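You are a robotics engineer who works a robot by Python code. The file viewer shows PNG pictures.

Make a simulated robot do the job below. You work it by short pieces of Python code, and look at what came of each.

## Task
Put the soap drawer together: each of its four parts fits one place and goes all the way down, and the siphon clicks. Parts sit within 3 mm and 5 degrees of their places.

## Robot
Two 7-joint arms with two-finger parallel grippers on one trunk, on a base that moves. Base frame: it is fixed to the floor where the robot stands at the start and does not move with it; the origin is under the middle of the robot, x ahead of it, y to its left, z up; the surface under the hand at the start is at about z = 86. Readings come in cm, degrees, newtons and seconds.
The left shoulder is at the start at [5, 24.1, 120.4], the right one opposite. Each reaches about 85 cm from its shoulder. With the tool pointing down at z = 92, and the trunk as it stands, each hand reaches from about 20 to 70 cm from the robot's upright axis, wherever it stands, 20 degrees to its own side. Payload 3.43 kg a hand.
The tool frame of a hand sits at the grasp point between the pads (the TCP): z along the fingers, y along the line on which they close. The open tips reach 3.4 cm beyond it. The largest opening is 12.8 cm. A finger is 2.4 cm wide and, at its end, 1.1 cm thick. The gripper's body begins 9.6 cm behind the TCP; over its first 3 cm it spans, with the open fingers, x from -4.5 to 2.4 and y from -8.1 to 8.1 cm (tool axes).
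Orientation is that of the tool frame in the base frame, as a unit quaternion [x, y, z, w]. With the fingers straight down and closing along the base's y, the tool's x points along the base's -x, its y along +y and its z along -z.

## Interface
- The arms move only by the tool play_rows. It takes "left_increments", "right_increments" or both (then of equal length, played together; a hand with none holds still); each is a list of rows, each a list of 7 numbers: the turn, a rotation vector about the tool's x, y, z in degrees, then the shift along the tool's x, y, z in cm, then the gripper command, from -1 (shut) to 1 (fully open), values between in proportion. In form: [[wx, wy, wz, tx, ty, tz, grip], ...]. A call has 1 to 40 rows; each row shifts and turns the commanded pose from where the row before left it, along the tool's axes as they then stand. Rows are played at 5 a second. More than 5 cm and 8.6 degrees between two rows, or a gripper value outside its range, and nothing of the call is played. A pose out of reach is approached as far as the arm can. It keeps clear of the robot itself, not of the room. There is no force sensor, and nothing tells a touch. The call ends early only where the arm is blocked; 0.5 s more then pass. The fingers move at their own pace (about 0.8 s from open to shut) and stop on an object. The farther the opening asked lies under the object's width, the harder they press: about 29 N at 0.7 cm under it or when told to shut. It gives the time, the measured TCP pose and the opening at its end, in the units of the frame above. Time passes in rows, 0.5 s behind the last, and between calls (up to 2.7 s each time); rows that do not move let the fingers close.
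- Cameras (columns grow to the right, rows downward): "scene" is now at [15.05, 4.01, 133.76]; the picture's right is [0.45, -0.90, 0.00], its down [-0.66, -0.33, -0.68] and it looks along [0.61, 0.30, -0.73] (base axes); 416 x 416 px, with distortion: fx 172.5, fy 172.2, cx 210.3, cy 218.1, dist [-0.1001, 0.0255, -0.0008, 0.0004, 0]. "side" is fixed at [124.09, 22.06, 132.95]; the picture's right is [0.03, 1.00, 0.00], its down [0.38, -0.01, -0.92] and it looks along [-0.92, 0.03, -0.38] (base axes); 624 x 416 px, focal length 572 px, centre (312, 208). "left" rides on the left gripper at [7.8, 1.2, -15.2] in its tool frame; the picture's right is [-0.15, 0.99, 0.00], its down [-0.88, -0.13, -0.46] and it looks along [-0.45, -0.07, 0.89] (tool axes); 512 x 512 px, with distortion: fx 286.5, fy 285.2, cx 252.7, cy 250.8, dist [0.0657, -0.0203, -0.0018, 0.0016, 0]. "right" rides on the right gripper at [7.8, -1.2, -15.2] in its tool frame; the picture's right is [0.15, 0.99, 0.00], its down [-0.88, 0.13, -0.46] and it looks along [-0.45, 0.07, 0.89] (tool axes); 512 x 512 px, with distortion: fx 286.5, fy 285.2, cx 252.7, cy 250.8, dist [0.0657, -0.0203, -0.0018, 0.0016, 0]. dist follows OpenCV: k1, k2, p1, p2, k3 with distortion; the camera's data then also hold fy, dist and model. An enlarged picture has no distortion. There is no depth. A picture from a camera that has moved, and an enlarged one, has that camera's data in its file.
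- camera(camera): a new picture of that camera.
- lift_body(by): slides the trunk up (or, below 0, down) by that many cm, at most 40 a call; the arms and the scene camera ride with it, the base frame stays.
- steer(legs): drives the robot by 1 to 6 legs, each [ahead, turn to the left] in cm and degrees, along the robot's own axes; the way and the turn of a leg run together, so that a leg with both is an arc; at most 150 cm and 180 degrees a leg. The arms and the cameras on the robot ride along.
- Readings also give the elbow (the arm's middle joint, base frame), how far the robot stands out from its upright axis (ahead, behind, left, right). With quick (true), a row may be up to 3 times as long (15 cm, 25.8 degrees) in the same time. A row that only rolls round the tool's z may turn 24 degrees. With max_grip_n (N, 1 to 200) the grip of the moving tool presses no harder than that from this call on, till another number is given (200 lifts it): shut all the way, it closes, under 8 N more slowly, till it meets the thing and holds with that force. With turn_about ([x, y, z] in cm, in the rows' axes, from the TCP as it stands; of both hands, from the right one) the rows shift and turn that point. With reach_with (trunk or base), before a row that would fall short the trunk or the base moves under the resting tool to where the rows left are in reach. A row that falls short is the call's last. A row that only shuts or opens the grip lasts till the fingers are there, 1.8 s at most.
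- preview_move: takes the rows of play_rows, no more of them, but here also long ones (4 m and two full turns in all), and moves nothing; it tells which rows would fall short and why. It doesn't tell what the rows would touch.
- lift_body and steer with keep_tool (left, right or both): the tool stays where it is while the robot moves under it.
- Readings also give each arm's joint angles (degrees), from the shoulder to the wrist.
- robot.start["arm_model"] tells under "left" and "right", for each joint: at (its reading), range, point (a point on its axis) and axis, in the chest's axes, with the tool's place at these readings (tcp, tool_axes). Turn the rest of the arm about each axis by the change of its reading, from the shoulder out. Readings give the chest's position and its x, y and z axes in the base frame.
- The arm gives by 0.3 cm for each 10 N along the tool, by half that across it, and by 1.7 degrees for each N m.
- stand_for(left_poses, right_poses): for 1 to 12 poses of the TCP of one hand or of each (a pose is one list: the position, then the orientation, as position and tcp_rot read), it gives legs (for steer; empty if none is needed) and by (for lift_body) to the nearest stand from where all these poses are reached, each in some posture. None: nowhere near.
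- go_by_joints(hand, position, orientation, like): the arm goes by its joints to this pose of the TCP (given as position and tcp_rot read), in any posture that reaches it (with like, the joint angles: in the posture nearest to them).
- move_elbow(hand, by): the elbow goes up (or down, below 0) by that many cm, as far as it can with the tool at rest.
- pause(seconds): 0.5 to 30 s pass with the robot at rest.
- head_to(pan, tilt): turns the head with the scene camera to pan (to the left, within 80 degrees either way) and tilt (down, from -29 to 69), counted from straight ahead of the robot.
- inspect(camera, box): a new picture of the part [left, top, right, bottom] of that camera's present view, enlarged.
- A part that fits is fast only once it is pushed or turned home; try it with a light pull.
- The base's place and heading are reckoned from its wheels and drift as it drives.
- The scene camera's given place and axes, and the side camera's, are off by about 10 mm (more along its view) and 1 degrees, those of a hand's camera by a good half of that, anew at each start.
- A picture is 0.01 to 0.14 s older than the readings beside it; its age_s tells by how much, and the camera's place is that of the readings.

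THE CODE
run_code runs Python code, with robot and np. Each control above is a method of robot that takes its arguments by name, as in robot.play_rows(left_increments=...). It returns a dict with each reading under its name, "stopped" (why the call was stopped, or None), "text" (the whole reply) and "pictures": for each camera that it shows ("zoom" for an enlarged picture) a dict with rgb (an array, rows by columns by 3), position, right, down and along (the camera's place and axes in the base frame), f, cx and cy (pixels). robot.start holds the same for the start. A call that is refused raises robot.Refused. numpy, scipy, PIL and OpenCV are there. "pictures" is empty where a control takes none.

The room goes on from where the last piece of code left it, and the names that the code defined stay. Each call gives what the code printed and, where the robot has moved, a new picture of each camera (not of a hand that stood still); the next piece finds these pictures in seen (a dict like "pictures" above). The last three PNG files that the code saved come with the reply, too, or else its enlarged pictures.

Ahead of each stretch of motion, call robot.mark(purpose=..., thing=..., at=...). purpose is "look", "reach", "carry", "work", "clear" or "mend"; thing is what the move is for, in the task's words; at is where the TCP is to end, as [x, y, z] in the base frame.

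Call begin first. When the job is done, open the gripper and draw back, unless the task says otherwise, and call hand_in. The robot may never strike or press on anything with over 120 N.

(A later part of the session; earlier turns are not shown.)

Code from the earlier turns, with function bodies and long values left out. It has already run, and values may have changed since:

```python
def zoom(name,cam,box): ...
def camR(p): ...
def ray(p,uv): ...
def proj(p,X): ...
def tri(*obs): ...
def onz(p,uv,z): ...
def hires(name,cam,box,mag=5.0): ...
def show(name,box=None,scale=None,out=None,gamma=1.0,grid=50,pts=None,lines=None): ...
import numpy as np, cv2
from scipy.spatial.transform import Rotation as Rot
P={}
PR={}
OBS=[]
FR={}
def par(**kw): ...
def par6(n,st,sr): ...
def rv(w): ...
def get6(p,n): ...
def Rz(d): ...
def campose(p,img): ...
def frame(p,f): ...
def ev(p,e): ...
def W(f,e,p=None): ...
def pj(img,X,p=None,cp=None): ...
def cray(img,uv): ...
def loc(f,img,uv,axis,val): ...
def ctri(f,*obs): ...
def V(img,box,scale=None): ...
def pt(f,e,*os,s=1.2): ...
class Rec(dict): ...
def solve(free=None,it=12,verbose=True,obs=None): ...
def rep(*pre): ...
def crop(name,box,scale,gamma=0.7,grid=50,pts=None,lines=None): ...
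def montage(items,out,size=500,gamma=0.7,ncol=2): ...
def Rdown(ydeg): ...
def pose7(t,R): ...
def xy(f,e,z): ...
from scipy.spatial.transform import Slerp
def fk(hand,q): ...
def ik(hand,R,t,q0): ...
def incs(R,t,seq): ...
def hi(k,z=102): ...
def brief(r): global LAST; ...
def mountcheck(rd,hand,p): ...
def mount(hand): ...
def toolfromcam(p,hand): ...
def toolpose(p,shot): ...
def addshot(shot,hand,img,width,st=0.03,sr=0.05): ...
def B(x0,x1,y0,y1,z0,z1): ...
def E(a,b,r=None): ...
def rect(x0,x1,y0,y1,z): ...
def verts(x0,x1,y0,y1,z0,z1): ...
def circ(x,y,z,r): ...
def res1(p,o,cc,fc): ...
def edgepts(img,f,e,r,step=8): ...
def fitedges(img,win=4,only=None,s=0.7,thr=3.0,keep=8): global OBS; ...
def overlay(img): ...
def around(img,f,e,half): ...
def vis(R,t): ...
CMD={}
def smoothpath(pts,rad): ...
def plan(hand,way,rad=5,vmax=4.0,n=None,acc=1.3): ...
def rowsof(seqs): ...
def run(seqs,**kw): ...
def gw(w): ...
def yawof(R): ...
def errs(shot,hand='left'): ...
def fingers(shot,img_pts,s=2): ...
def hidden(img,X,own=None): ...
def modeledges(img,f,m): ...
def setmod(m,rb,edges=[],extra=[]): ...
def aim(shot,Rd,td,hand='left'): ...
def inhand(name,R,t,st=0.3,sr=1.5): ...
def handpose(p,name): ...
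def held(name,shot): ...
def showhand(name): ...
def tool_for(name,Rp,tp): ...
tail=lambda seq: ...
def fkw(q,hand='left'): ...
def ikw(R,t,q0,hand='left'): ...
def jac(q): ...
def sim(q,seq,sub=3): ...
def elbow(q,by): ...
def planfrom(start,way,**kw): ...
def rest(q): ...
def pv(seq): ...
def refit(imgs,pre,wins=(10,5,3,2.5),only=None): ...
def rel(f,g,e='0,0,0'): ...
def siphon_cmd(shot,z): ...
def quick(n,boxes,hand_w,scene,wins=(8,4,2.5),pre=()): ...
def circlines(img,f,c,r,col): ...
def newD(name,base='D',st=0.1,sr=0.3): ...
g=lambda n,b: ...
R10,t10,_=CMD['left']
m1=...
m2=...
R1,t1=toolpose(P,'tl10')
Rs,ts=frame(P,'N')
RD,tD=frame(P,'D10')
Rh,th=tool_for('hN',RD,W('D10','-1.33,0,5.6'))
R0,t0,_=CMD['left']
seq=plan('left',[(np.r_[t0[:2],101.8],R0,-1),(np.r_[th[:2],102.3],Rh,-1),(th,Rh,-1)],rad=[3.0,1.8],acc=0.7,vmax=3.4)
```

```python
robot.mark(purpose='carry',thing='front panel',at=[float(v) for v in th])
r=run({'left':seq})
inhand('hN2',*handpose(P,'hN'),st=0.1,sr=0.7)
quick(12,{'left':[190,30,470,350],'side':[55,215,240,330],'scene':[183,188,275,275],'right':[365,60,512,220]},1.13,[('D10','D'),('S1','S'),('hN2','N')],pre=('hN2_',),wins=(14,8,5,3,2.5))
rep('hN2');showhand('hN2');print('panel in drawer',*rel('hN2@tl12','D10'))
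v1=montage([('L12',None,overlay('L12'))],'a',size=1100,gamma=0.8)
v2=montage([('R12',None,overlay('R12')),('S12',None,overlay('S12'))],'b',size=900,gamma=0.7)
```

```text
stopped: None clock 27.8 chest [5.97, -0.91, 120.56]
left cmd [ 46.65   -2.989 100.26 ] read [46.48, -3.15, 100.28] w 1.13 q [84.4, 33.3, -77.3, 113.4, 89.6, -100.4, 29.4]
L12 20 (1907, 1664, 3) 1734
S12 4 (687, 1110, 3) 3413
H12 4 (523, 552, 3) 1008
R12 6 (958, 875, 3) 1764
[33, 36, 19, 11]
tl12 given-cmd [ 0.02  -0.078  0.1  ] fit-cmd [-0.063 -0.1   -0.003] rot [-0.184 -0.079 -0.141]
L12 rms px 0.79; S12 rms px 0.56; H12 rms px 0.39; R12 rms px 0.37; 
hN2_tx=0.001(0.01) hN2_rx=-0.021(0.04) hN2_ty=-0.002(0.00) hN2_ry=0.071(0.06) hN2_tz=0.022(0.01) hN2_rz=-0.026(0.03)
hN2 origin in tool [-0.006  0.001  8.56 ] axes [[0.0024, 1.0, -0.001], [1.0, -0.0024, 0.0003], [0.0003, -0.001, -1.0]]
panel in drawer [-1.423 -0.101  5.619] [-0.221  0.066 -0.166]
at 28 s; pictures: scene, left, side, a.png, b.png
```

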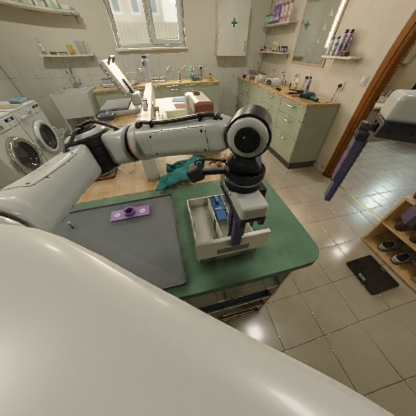

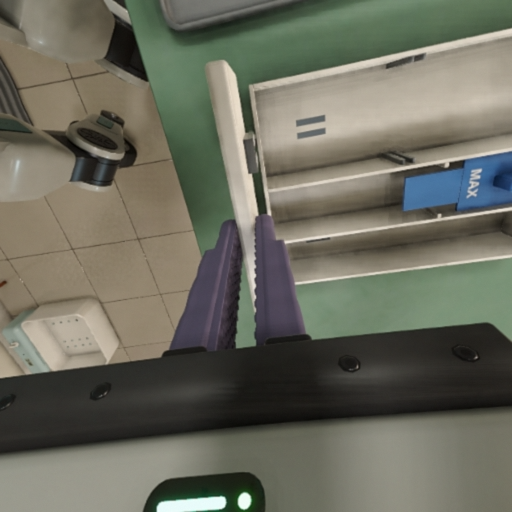

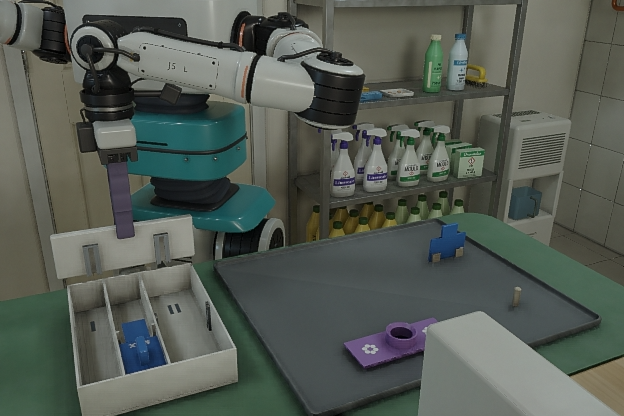

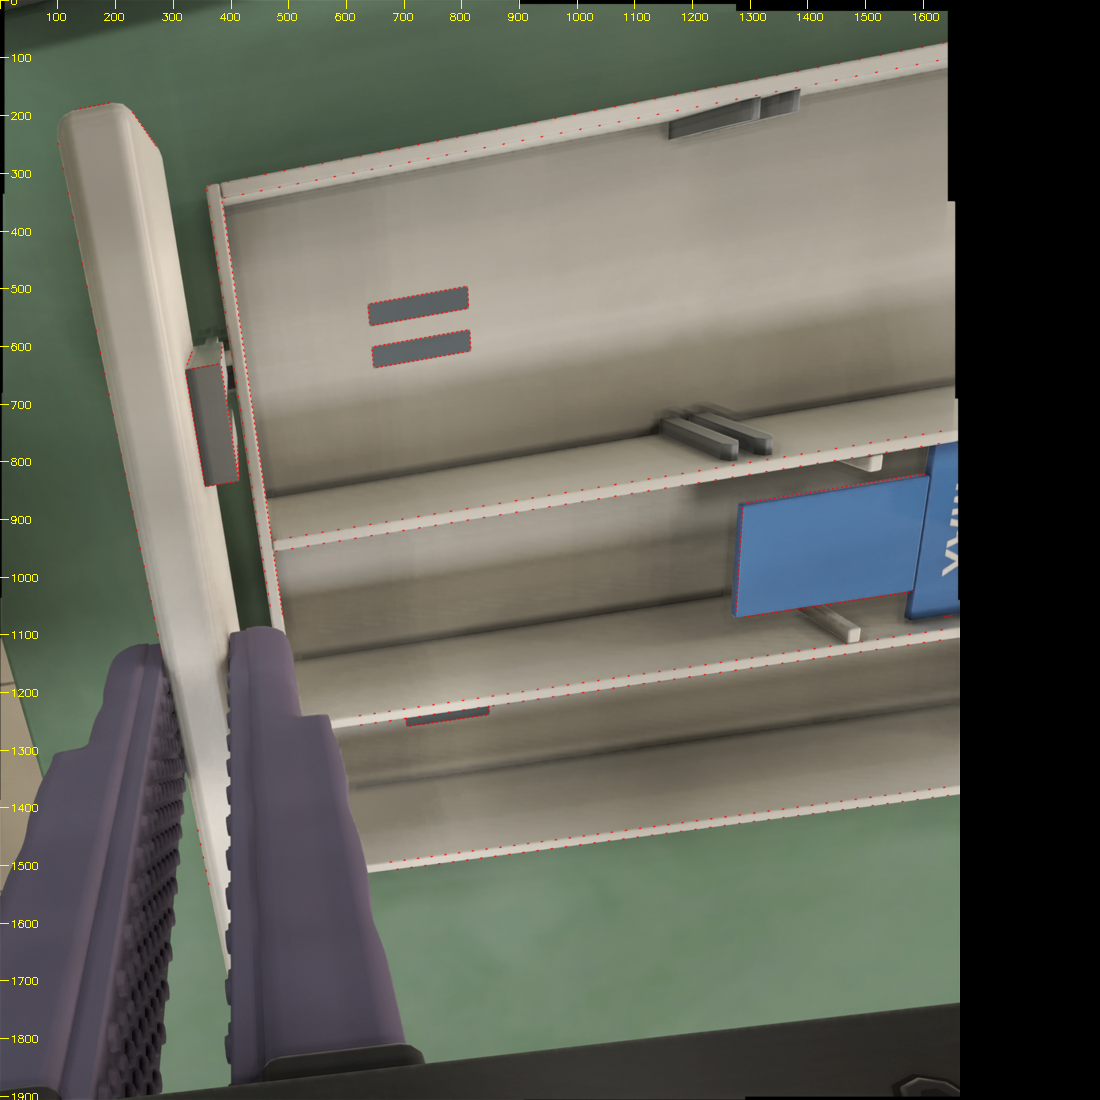

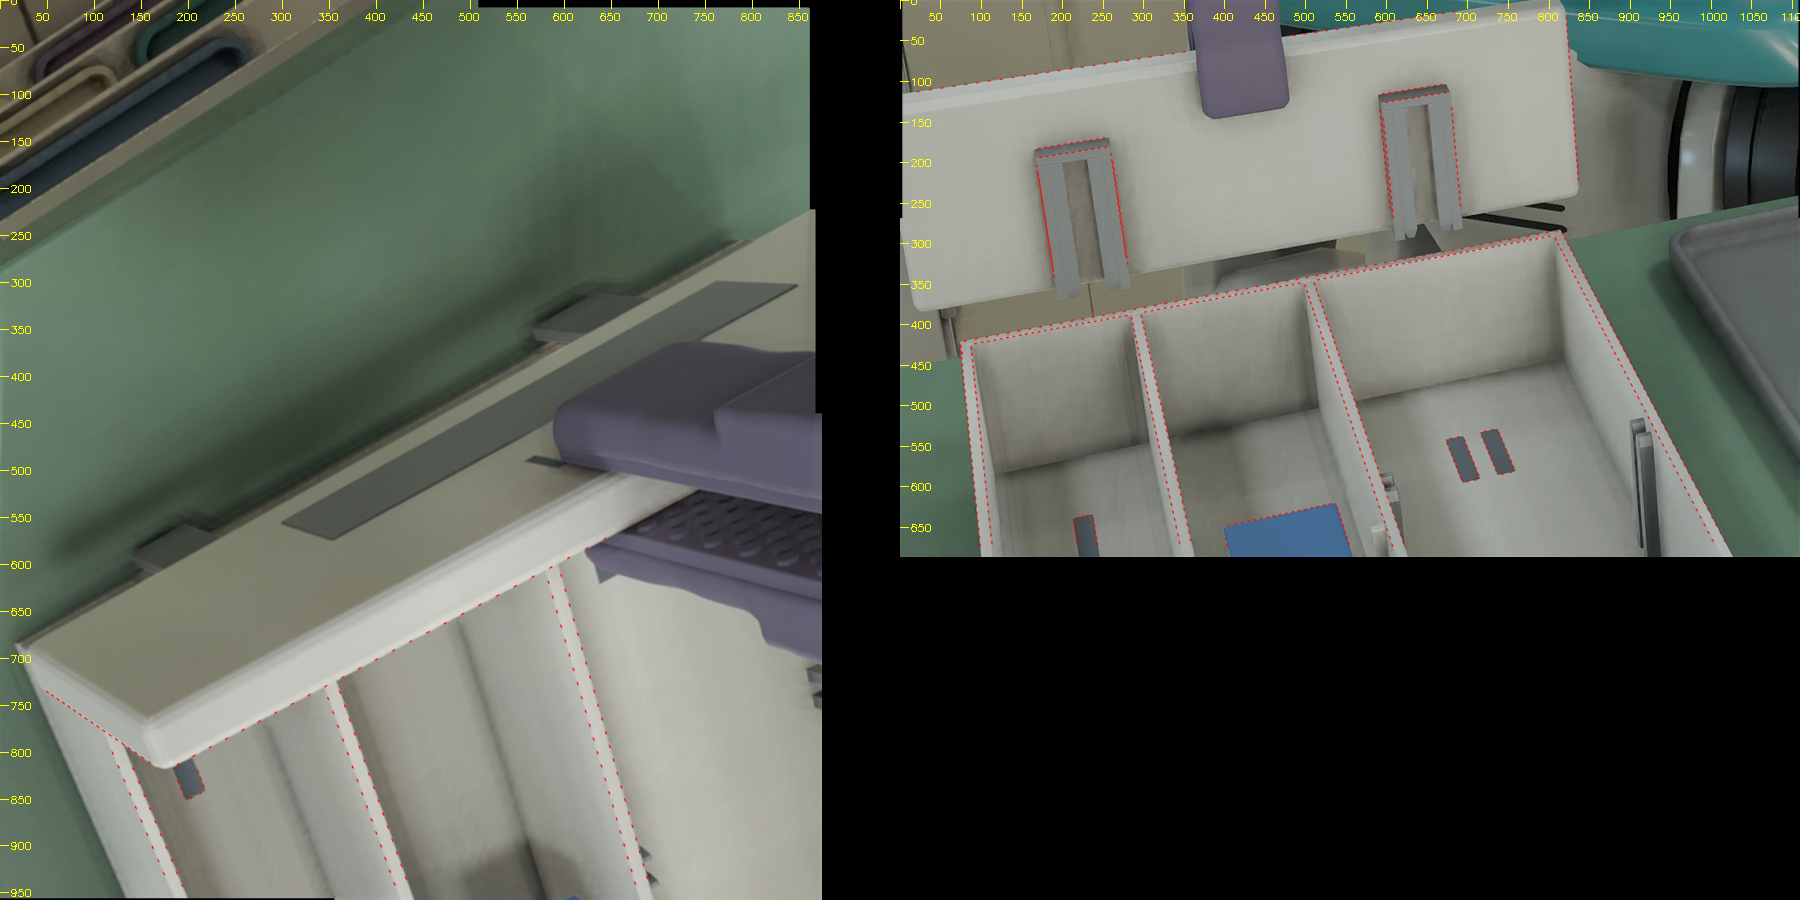

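```python
RD,tD=frame(P,'D10')
def part_cmd(name,shot,pos,D='D10',Rrel=np.eye(3)):
    Rd,td=tool_for(name,frame(P,D)[0]@Rrel,W(D,pos));return aim(shot,Rd,td)
seq=[]
for z in (5.35,5.05,4.7,4.3,3.8):
    t,R=part_cmd('hN2','tl12',[-1.315,0.01,z]);seq.append((R,t,-1))
robot.mark(purpose='carry',thing='front panel',at=[float(v) for v in part_cmd('hN2','tl12',[-1.315,0,0.1])[0]])
r=run({'left':seq})
inhand('hN3',*handpose(P,'hN2'),st=0.1,sr=0.7);newD('D13','D10');PR['D13_rx']=PR['D13_ry']=(0,0.02);PR['D13_tz']=(0,0.005)
quick(13,{'left':[190,30,400,300],'side':[45,215,240,330]},1.13,[('D13','D'),('hN3','N')],pre=('hN3_','D13_'),wins=(10,5,3,2.5))
rep('hN3','D13');print('panel in drawer',*rel('hN3@tl13','D13'))
v2=montage([('L13',[0,100,900,1000],overlay('L13')),('S13',None,overlay('S13'))],'b',size=900,gamma=0.7)
```

```text
stopped: None clock 29.1 chest [5.81, -0.99, 120.54]
left cmd [46.713 -2.88  98.441] read [46.71, -3.27, 99.28] w 1.14 q [83.4, 33.0, -78.2, 113.1, 87.9, -99.8, 29.2]
L13 12 (1609, 1267, 3) 1737
S13 6 (687, 1170, 3) 3413
[29, 28]
tl13 given-cmd [-0.052 -0.362  0.859] fit-cmd [-0.01  -0.337  0.862] rot [-0.257 -0.477 -0.327]
L13 rms px 0.78; S13 rms px 0.72; 
hN3_tx=0.057(0.01) hN3_rx=0.816(0.06) hN3_ty=0.086(0.01) hN3_ry=-0.481(0.07) hN3_tz=0.067(0.01) hN3_rz=0.206(0.05)
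D13_tx=-0.008(0.01) D13_rx=-0.022(0.02) D13_ty=0.020(0.00) D13_ry=0.008(0.02) D13_tz=0.001(0.00) D13_rz=-0.059(0.02)
panel in drawer [-1.239 -0.211  4.73 ] [ 0.621 -0.833  0.082]
at 29 s; pictures: scene, left, side, b.png
```

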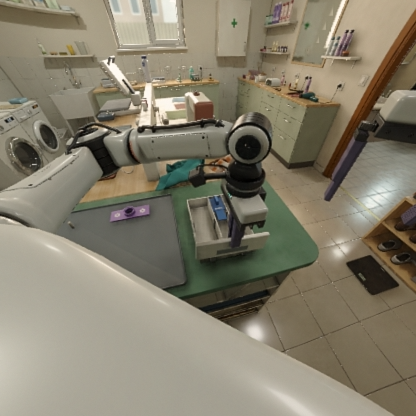

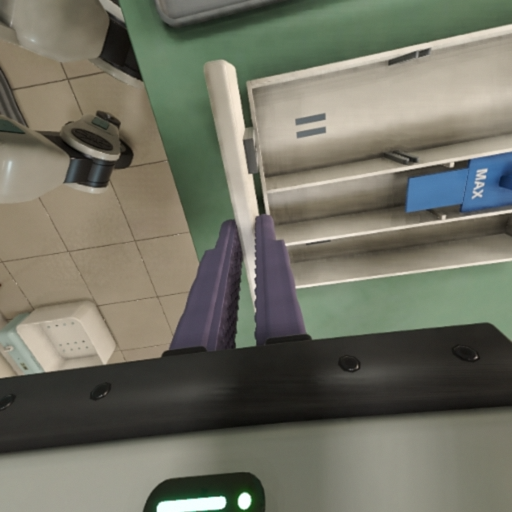

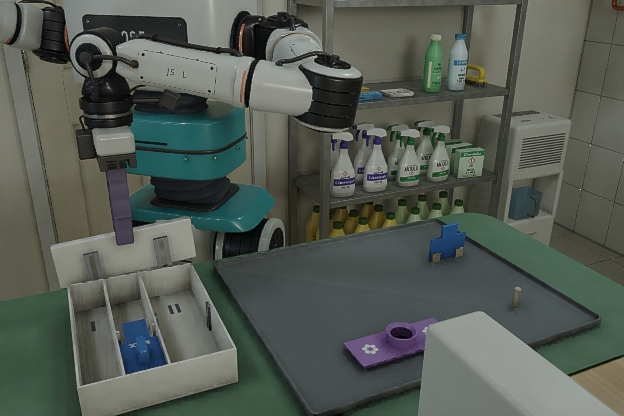

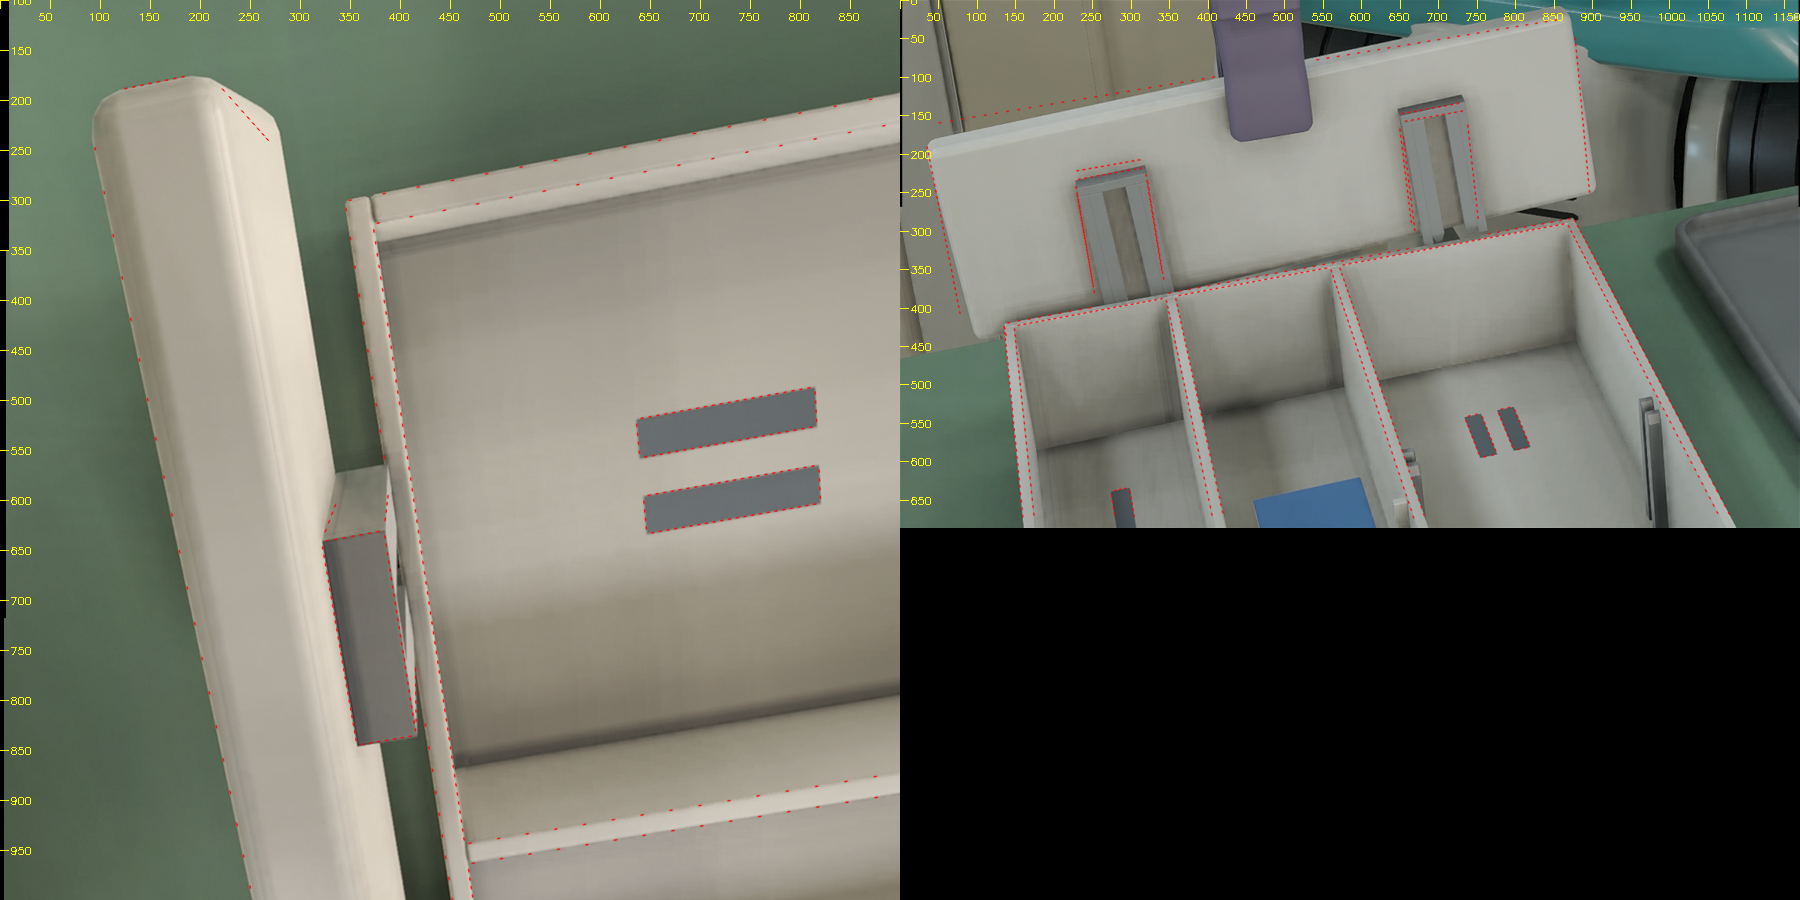

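```python
OBS[:]=[o for o in OBS if not(o['img'] in('L13','S13') and o['f'].startswith('hN3'))]
par6('hN3',0.6,4.)
f='hN3@tl13'
pt(f,'nt/2,kb+kw,kh',v2(323,541),v2(1463,96),s=2);pt(f,'nt/2+kd,kb+kw,kh',v2(385,530),v2(1466,103),s=2);pt(f,'nt/2+kd,kb-kw,kh',v2(418,736),v2(1400,115),s=2);pt(f,'nt/2,kb-kw,kh',v2(358,746),v2(1397,109),s=2)
pt(f,'nt/2,-kb+kw,kh',v2(1144,165),s=2);pt(f,'nt/2,-kb-kw,kh',v2(1075,180),s=2)
solve(free=lambda k:k.startswith(('hN3_',)),obs=[o for o in OBS if o['img'] in('L13','S13')],verbose=False)
refit(['L13','S13'],('tl13_','hN3_','D13_'),wins=(5,3,2.5));rep('hN3','D13');errs('tl13');showhand('hN3')
print('panel in drawer',*rel(f,'D13'))
for e in ['nt/2+kd,kb+kw,0','nt/2+kd,kb-kw,0','nt/2+kd,-kb+kw,0','nt/2+kd,-kb-kw,0','nt/2,kb,0','nt/2,-kb,0']: print(e,rel(f,'D13',e)[0])
v3=montage([('S13',[620,220,820,370]),('S12',[560,180,760,330]),('L13',[300,540,480,720]),('L12',[290,560,470,740])],'a',size=700,gamma=0.7)
v2=montage([('L13',[0,100,900,1000],overlay('L13')),('S13',None,overlay('S13'))],'b',size=900,gamma=0.7)
```

```text
[31, 35]
hN3_tx=0.041(0.01) hN3_rx=3.782(0.04) hN3_ty=0.374(0.00) hN3_ry=-0.441(0.06) hN3_tz=0.061(0.01) hN3_rz=-0.179(0.04)
D13_tx=-0.012(0.01) D13_rx=-0.006(0.02) D13_ty=0.024(0.00) D13_ry=0.006(0.02) D13_tz=0.001(0.00) D13_rz=0.017(0.02)
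tl13 given-cmd [-0.052 -0.362  0.859] fit-cmd [ 0.003 -0.375  0.876] rot [-0.149 -0.417 -0.227]
hN3 origin in tool [0.368 0.041 8.499] axes [[-0.001, 1.0, -0.0086], [0.9978, 0.0004, -0.0657], [-0.0657, -0.0087, -0.9978]]
panel in drawer [-1.254  0.07   4.737] [ 3.695 -0.777 -0.27 ]
nt/2+kd,kb+kw,0 [0.024 6.095 5.144]
nt/2+kd,kb-kw,0 [0.015 4.012 5.009]
nt/2+kd,-kb+kw,0 [-0.019 -3.885  4.499]
nt/2+kd,-kb-kw,0 [-0.028 -5.968  4.364]
nt/2,kb,0 [-0.627  5.057  5.068]
nt/2,-kb,0 [-0.669 -4.923  4.423]
at 29 s; pictures: a.png, b.png
```

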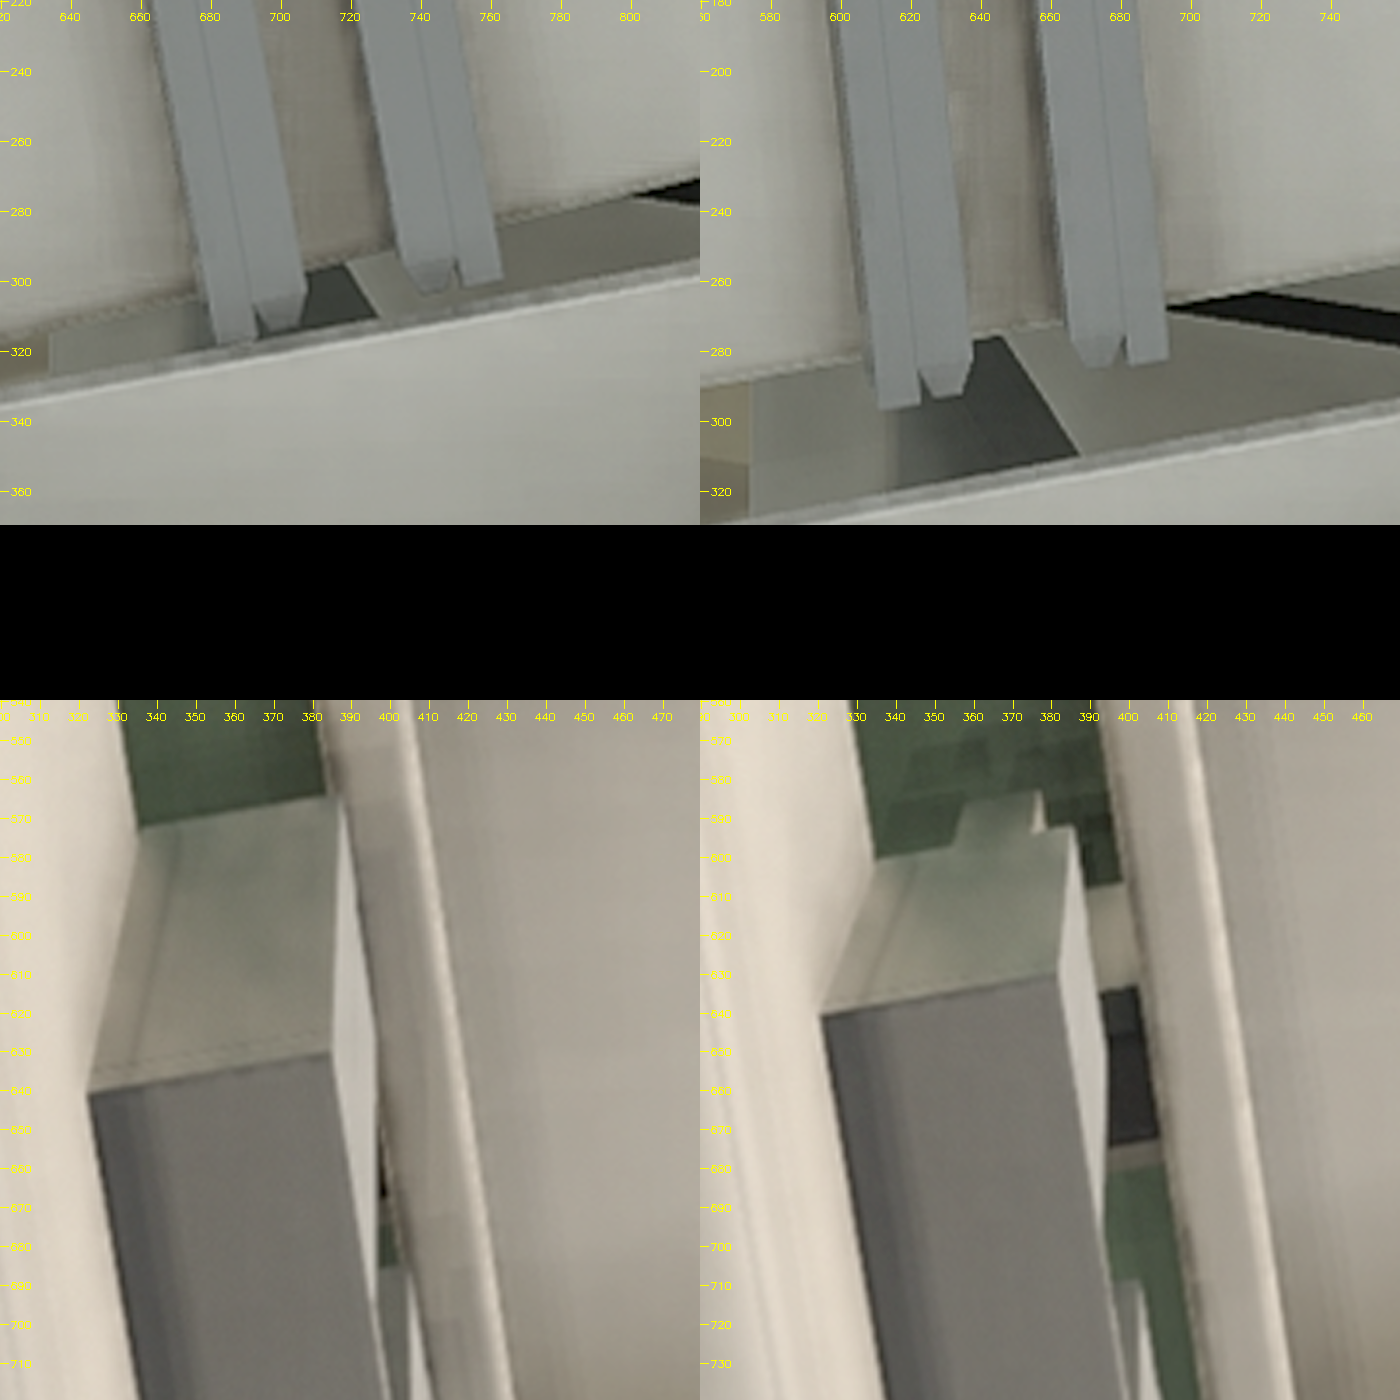

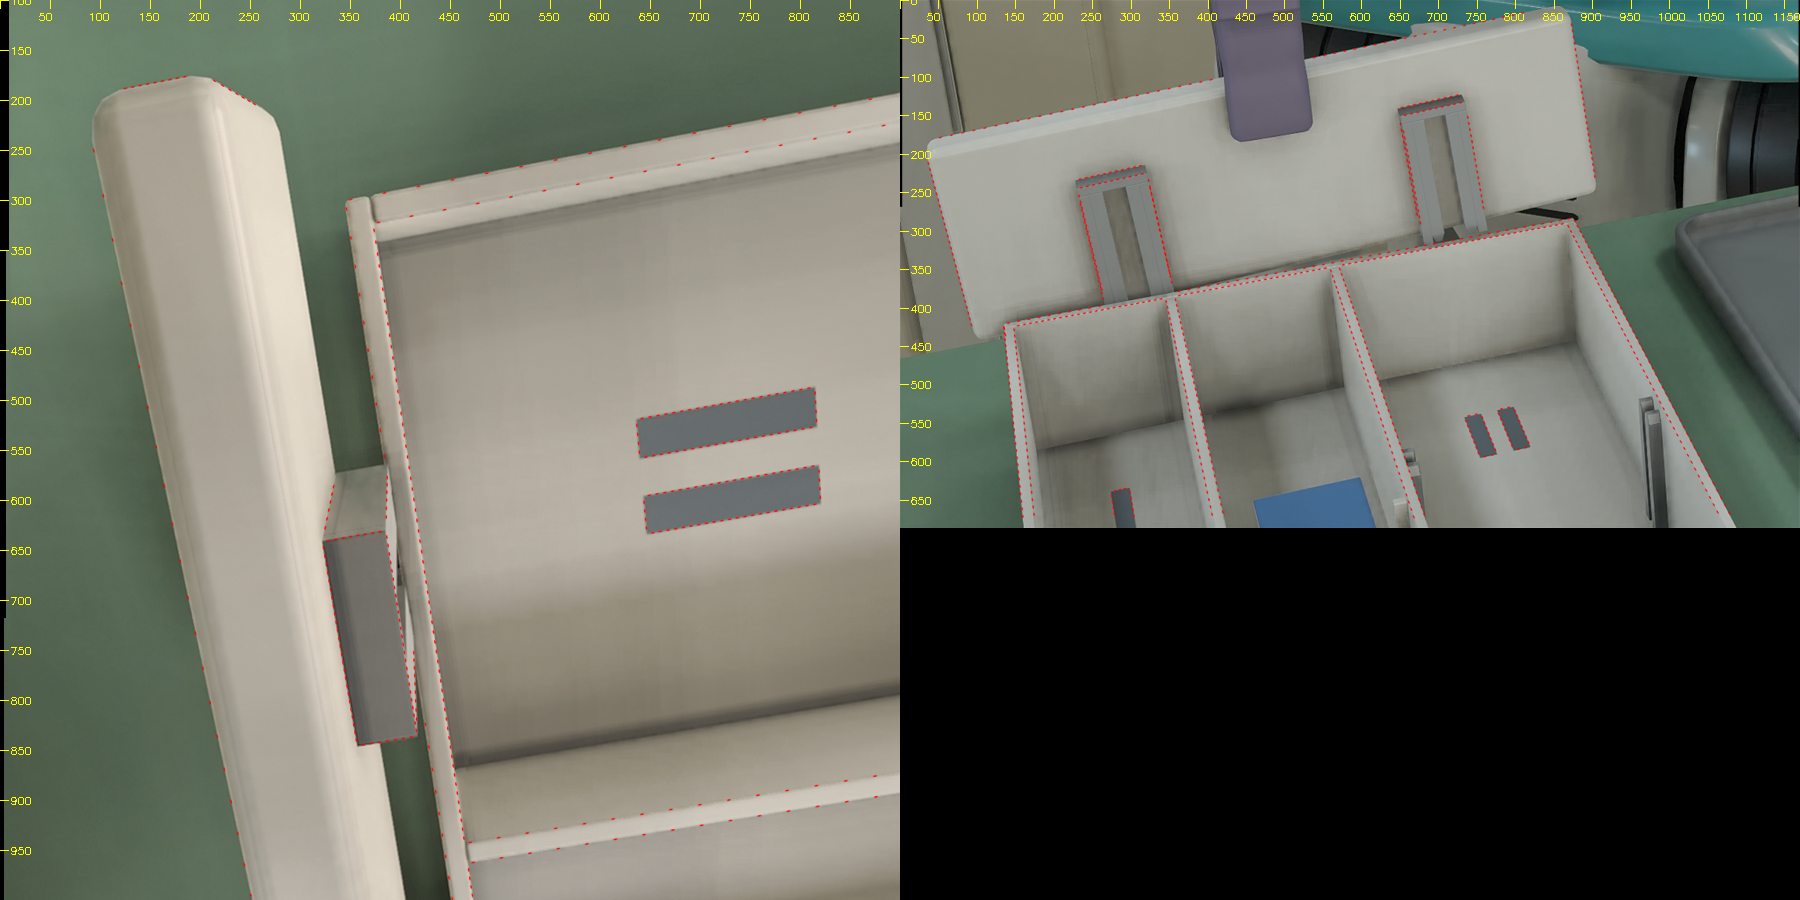

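```python
Rf,tf=toolpose(P,'tl12')
E12=(np.array([-0.063,-0.1,-0.003]),rv(np.radians([-0.184,-0.079,-0.141])))
def cmd_with(E,name,pos,D='D10',Rrel=np.eye(3)):
    Rd,td=tool_for(name,frame(P,D)[0]@Rrel,W(D,pos));return td-E[0],E[1].T@Rd
R0,t0,_=CMD['left']
t,R=cmd_with(E12,'hN3',[-1.42,0,5.45],'D13')
seq=[(R0,t0+[0,0,0.7],-1),(R0,t0+[0,0,1.4],-1),(Slerp([0,1],Rot.from_matrix([R0,R]))(0.6).as_matrix(),(t0+[0,0,1.7])*0.4+t*0.6,-1),(R,t,-1)]
print(t0,t)
robot.mark(purpose='mend',thing='front panel',at=[float(v) for v in t])
r=run({'left':seq})
inhand('hN4',*handpose(P,'hN3'),st=0.2,sr=1.5);newD('D14','D13');PR['D14_rx']=PR['D14_ry']=(0,0.02);PR['D14_tz']=(0,0.005)
quick(14,{'left':[190,30,400,300],'side':[45,215,240,330],'right':[365,60,512,220]},1.13,[('D14','D'),('hN4','N')],pre=('hN4_','D14_'),wins=(14,8,5,3,2.5))
rep('hN4','D14');f='hN4@tl14';print('panel in drawer',*rel(f,'D14'))
for e in ['nt/2+kd,kb+kw,0','nt/2+kd,-kb-kw,0']: print(e,rel(f,'D14',e)[0])
v2=montage([('L14',[0,100,900,1000],overlay('L14')),('S14',None,overlay('S14'))],'b',size=900,gamma=0.7)
```

```text
[46.713 -2.88  98.441] [ 46.555  -2.729 100.038]
stopped: None clock 30.4 chest [5.89, -0.93, 120.77]
left cmd [ 46.555  -2.729 100.038] read [46.42, -2.84, 100.11] w 1.12 q [83.2, 36.2, -76.8, 116.5, 87.9, -97.4, 29.8]
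L14 12 (1609, 1267, 3) 1737
S14 6 (687, 1170, 3) 3413
R14 6 (958, 875, 3) 1764
[21, 20, 5]
tl14 given-cmd [-0.026 -0.008  0.132] fit-cmd [-0.048 -0.104  0.07 ] rot [0.104 0.123 0.212]
L14 rms px 0.67; S14 rms px 0.45; R14 rms px 0.49; 
hN4_tx=-0.008(0.01) hN4_rx=-0.027(0.04) hN4_ty=-0.003(0.00) hN4_ry=0.049(0.05) hN4_tz=-0.022(0.01) hN4_rz=-0.043(0.04)
D14_tx=0.068(0.01) D14_rx=0.006(0.02) D14_ty=-0.113(0.01) D14_ry=-0.003(0.02) D14_tz=0.001(0.00) D14_rz=-0.376(0.03)
panel in drawer [-1.495  0.063  5.5  ] [0.309 0.134 0.686]
nt/2+kd,kb+kw,0 [-0.316  6.122  5.529]
nt/2+kd,-kb-kw,0 [-0.171 -5.966  5.464]
at 30 s; pictures: scene, left, side, b.png
```

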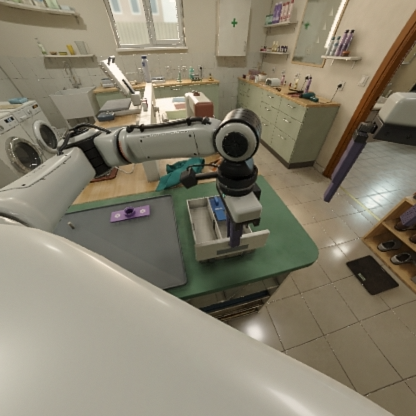

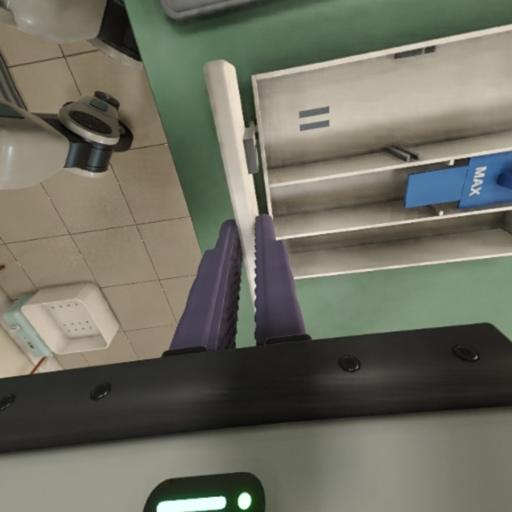

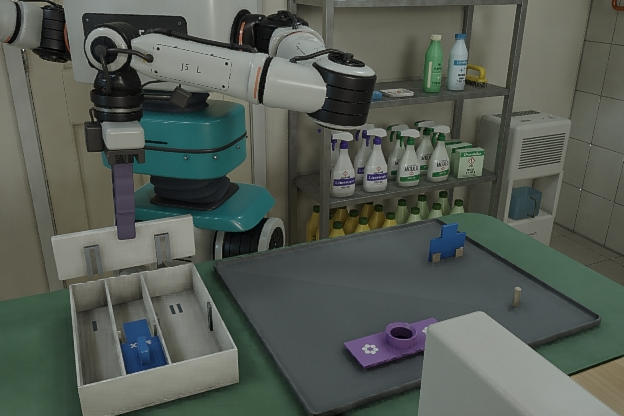

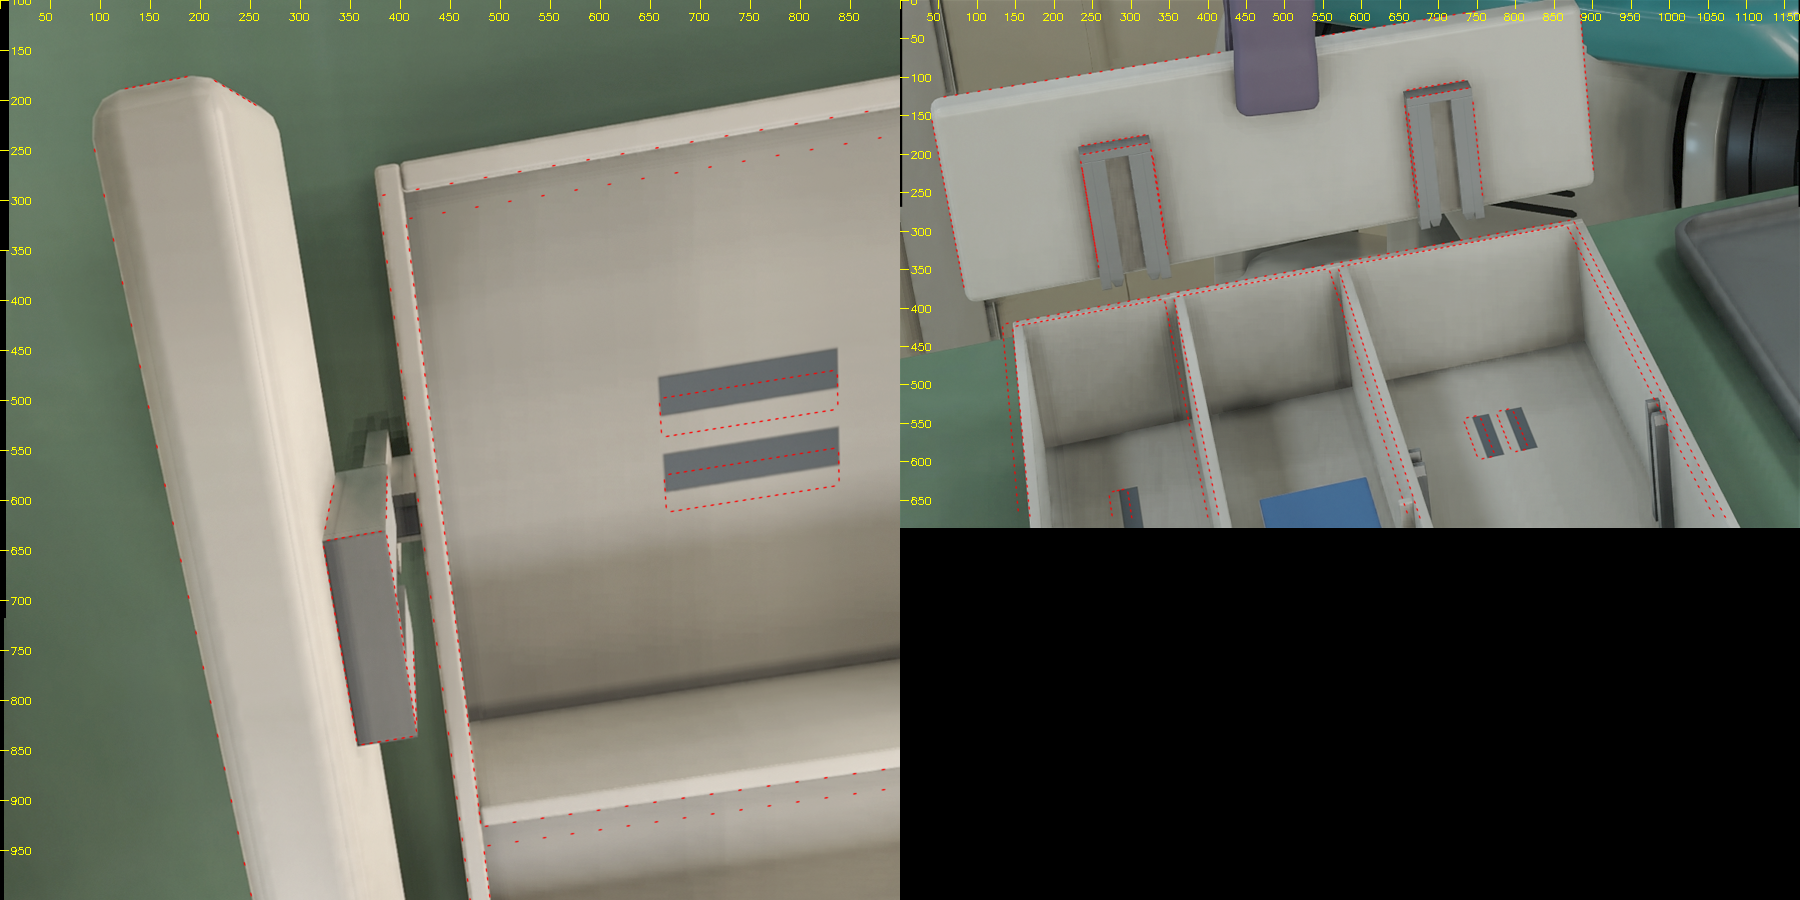

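```python
I=['L14','S14','R14']
OBS[:]=[o for o in OBS if not(o['img'] in I and o['f']=='D14')]
for k in ('D14_tx','D14_ty'): PR[k]=(0,0.5)
PR['D14_rz']=(0,2.)
pt('D14','ma0,mb3,dfl',v2(658,377),v2(1507,409),s=2);pt('D14','ma1,mb3,dfl',v2(838,348),v2(1538,448),s=2)
OBS[:]=[o for o in OBS if not(o['img']=='S14' and o['f']=='D14')]
pt('D14','0,dW/2,dH',v2(375,168),v2(1582,218),s=2);pt('D14','0,-dW/2,dH',v2(1011,323),s=2)
solve(free=lambda k:k.startswith(('D14_',)),obs=[o for o in OBS if o['img'] in I],verbose=False)
refit(I,('tl14_','tr14_','hN4_','D14_'),wins=(7,4,3,2.5));rep('hN4','D14');errs('tl14')
print('panel in drawer',*rel(f,'D14'))
for e in ['nt/2+kd,kb+kw,0','nt/2+kd,-kb-kw,0']: print(e,rel(f,'D14',e)[0])
v2=montage([('L14',None,overlay('L14')),('S14',None,overlay('S14'))],'b',size=900,gamma=0.7)
```

```text
[28, 34, 11]
hN4_tx=-0.006(0.01) hN4_rx=-0.013(0.04) hN4_ty=-0.002(0.00) hN4_ry=0.074(0.05) hN4_tz=-0.001(0.01) hN4_rz=-0.019(0.04)
D14_tx=0.081(0.01) D14_rx=0.012(0.02) D14_ty=0.164(0.00) D14_ry=0.005(0.02) D14_tz=0.002(0.00) D14_rz=-0.436(0.02)
tl14 given-cmd [-0.026 -0.008  0.132] fit-cmd [-0.039 -0.098  0.054] rot [0.082 0.109 0.167]
panel in drawer [-1.494 -0.228  5.502] [0.29  0.146 0.726]
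nt/2+kd,kb+kw,0 [-0.318  5.831  5.529]
nt/2+kd,-kb-kw,0 [-0.165 -6.256  5.468]
at 30 s; pictures: b.png
```

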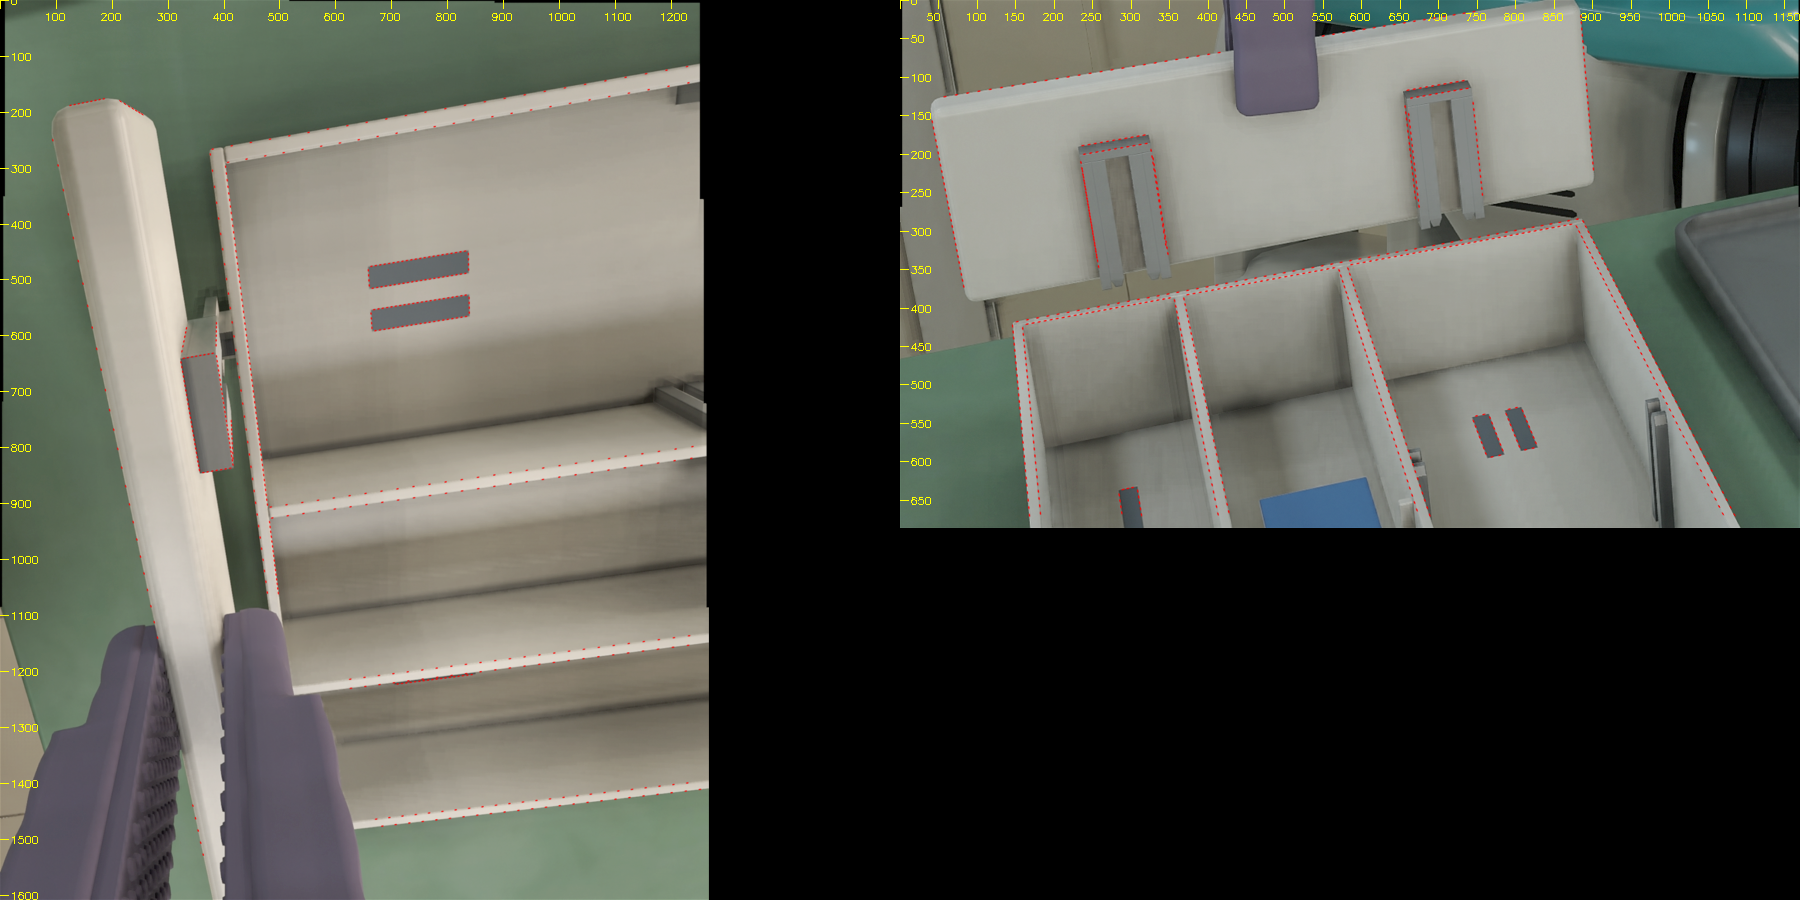

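```python
seq=[]
for z in (5.3,5.02,4.8):
    t,R=part_cmd('hN4','tl14',[-1.44,0.0,z],'D14');seq.append((R,t,-1))
robot.mark(purpose='carry',thing='front panel',at=[float(v) for v in part_cmd('hN4','tl14',[-1.3,0,0.1],'D14')[0]])
r=run({'left':seq})
def flat(n): PR[n+'_rx']=PR[n+'_ry']=(0,0.02);PR[n+'_tz']=(0,0.005)
newD('D15','D14');flat('D15')
quick(15,{'left':[190,30,400,300],'side':[45,215,240,330],'right':[365,60,512,220]},1.13,[('D15','D'),('hN4','N')],pre=('D15_',),wins=(10,6,3,2.5))
rep('D15');f='hN4@tl15';print('panel in drawer',*rel(f,'D15'))
for e in ['nt/2+kd,kb+kw,0','nt/2+kd,-kb-kw,0']: print(e,rel(f,'D15',e)[0])
v2=montage([('L15',[200,450,600,950],overlay('L15')),('S15',None,overlay('S15'))],'b',size=900,gamma=0.7)
```

```text
stopped: None clock 31.2 chest [5.9, -0.91, 120.77]
left cmd [46.488 -2.465 99.336] read [46.6, -2.6, 99.31] w 1.12 q [82.2, 37.1, -77.2, 117.4, 86.7, -96.4, 29.0]
L15 12 (1609, 1267, 3) 1737
S15 6 (687, 1170, 3) 3413
R15 6 (958, 875, 3) 1764
[27, 33, 11]
tl15 given-cmd [-0.011 -0.121 -0.038] fit-cmd [-0.004 -0.128  0.018] rot [-0.046  0.089  0.101]
L15 rms px 0.8; S15 rms px 0.49; R15 rms px 0.36; 
D15_tx=-0.000(0.01) D15_rx=-0.012(0.02) D15_ty=-0.002(0.00) D15_ry=0.009(0.02) D15_tz=-0.001(0.00) D15_rz=-0.051(0.02)
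panel in drawer [-1.423 -0.07   4.764] [-0.114  0.02  -0.014]
nt/2+kd,kb+kw,0 [-0.17   5.974  4.752]
nt/2+kd,-kb-kw,0 [-0.173 -6.115  4.776]
at 31 s; pictures: scene, left, side, b.png
```

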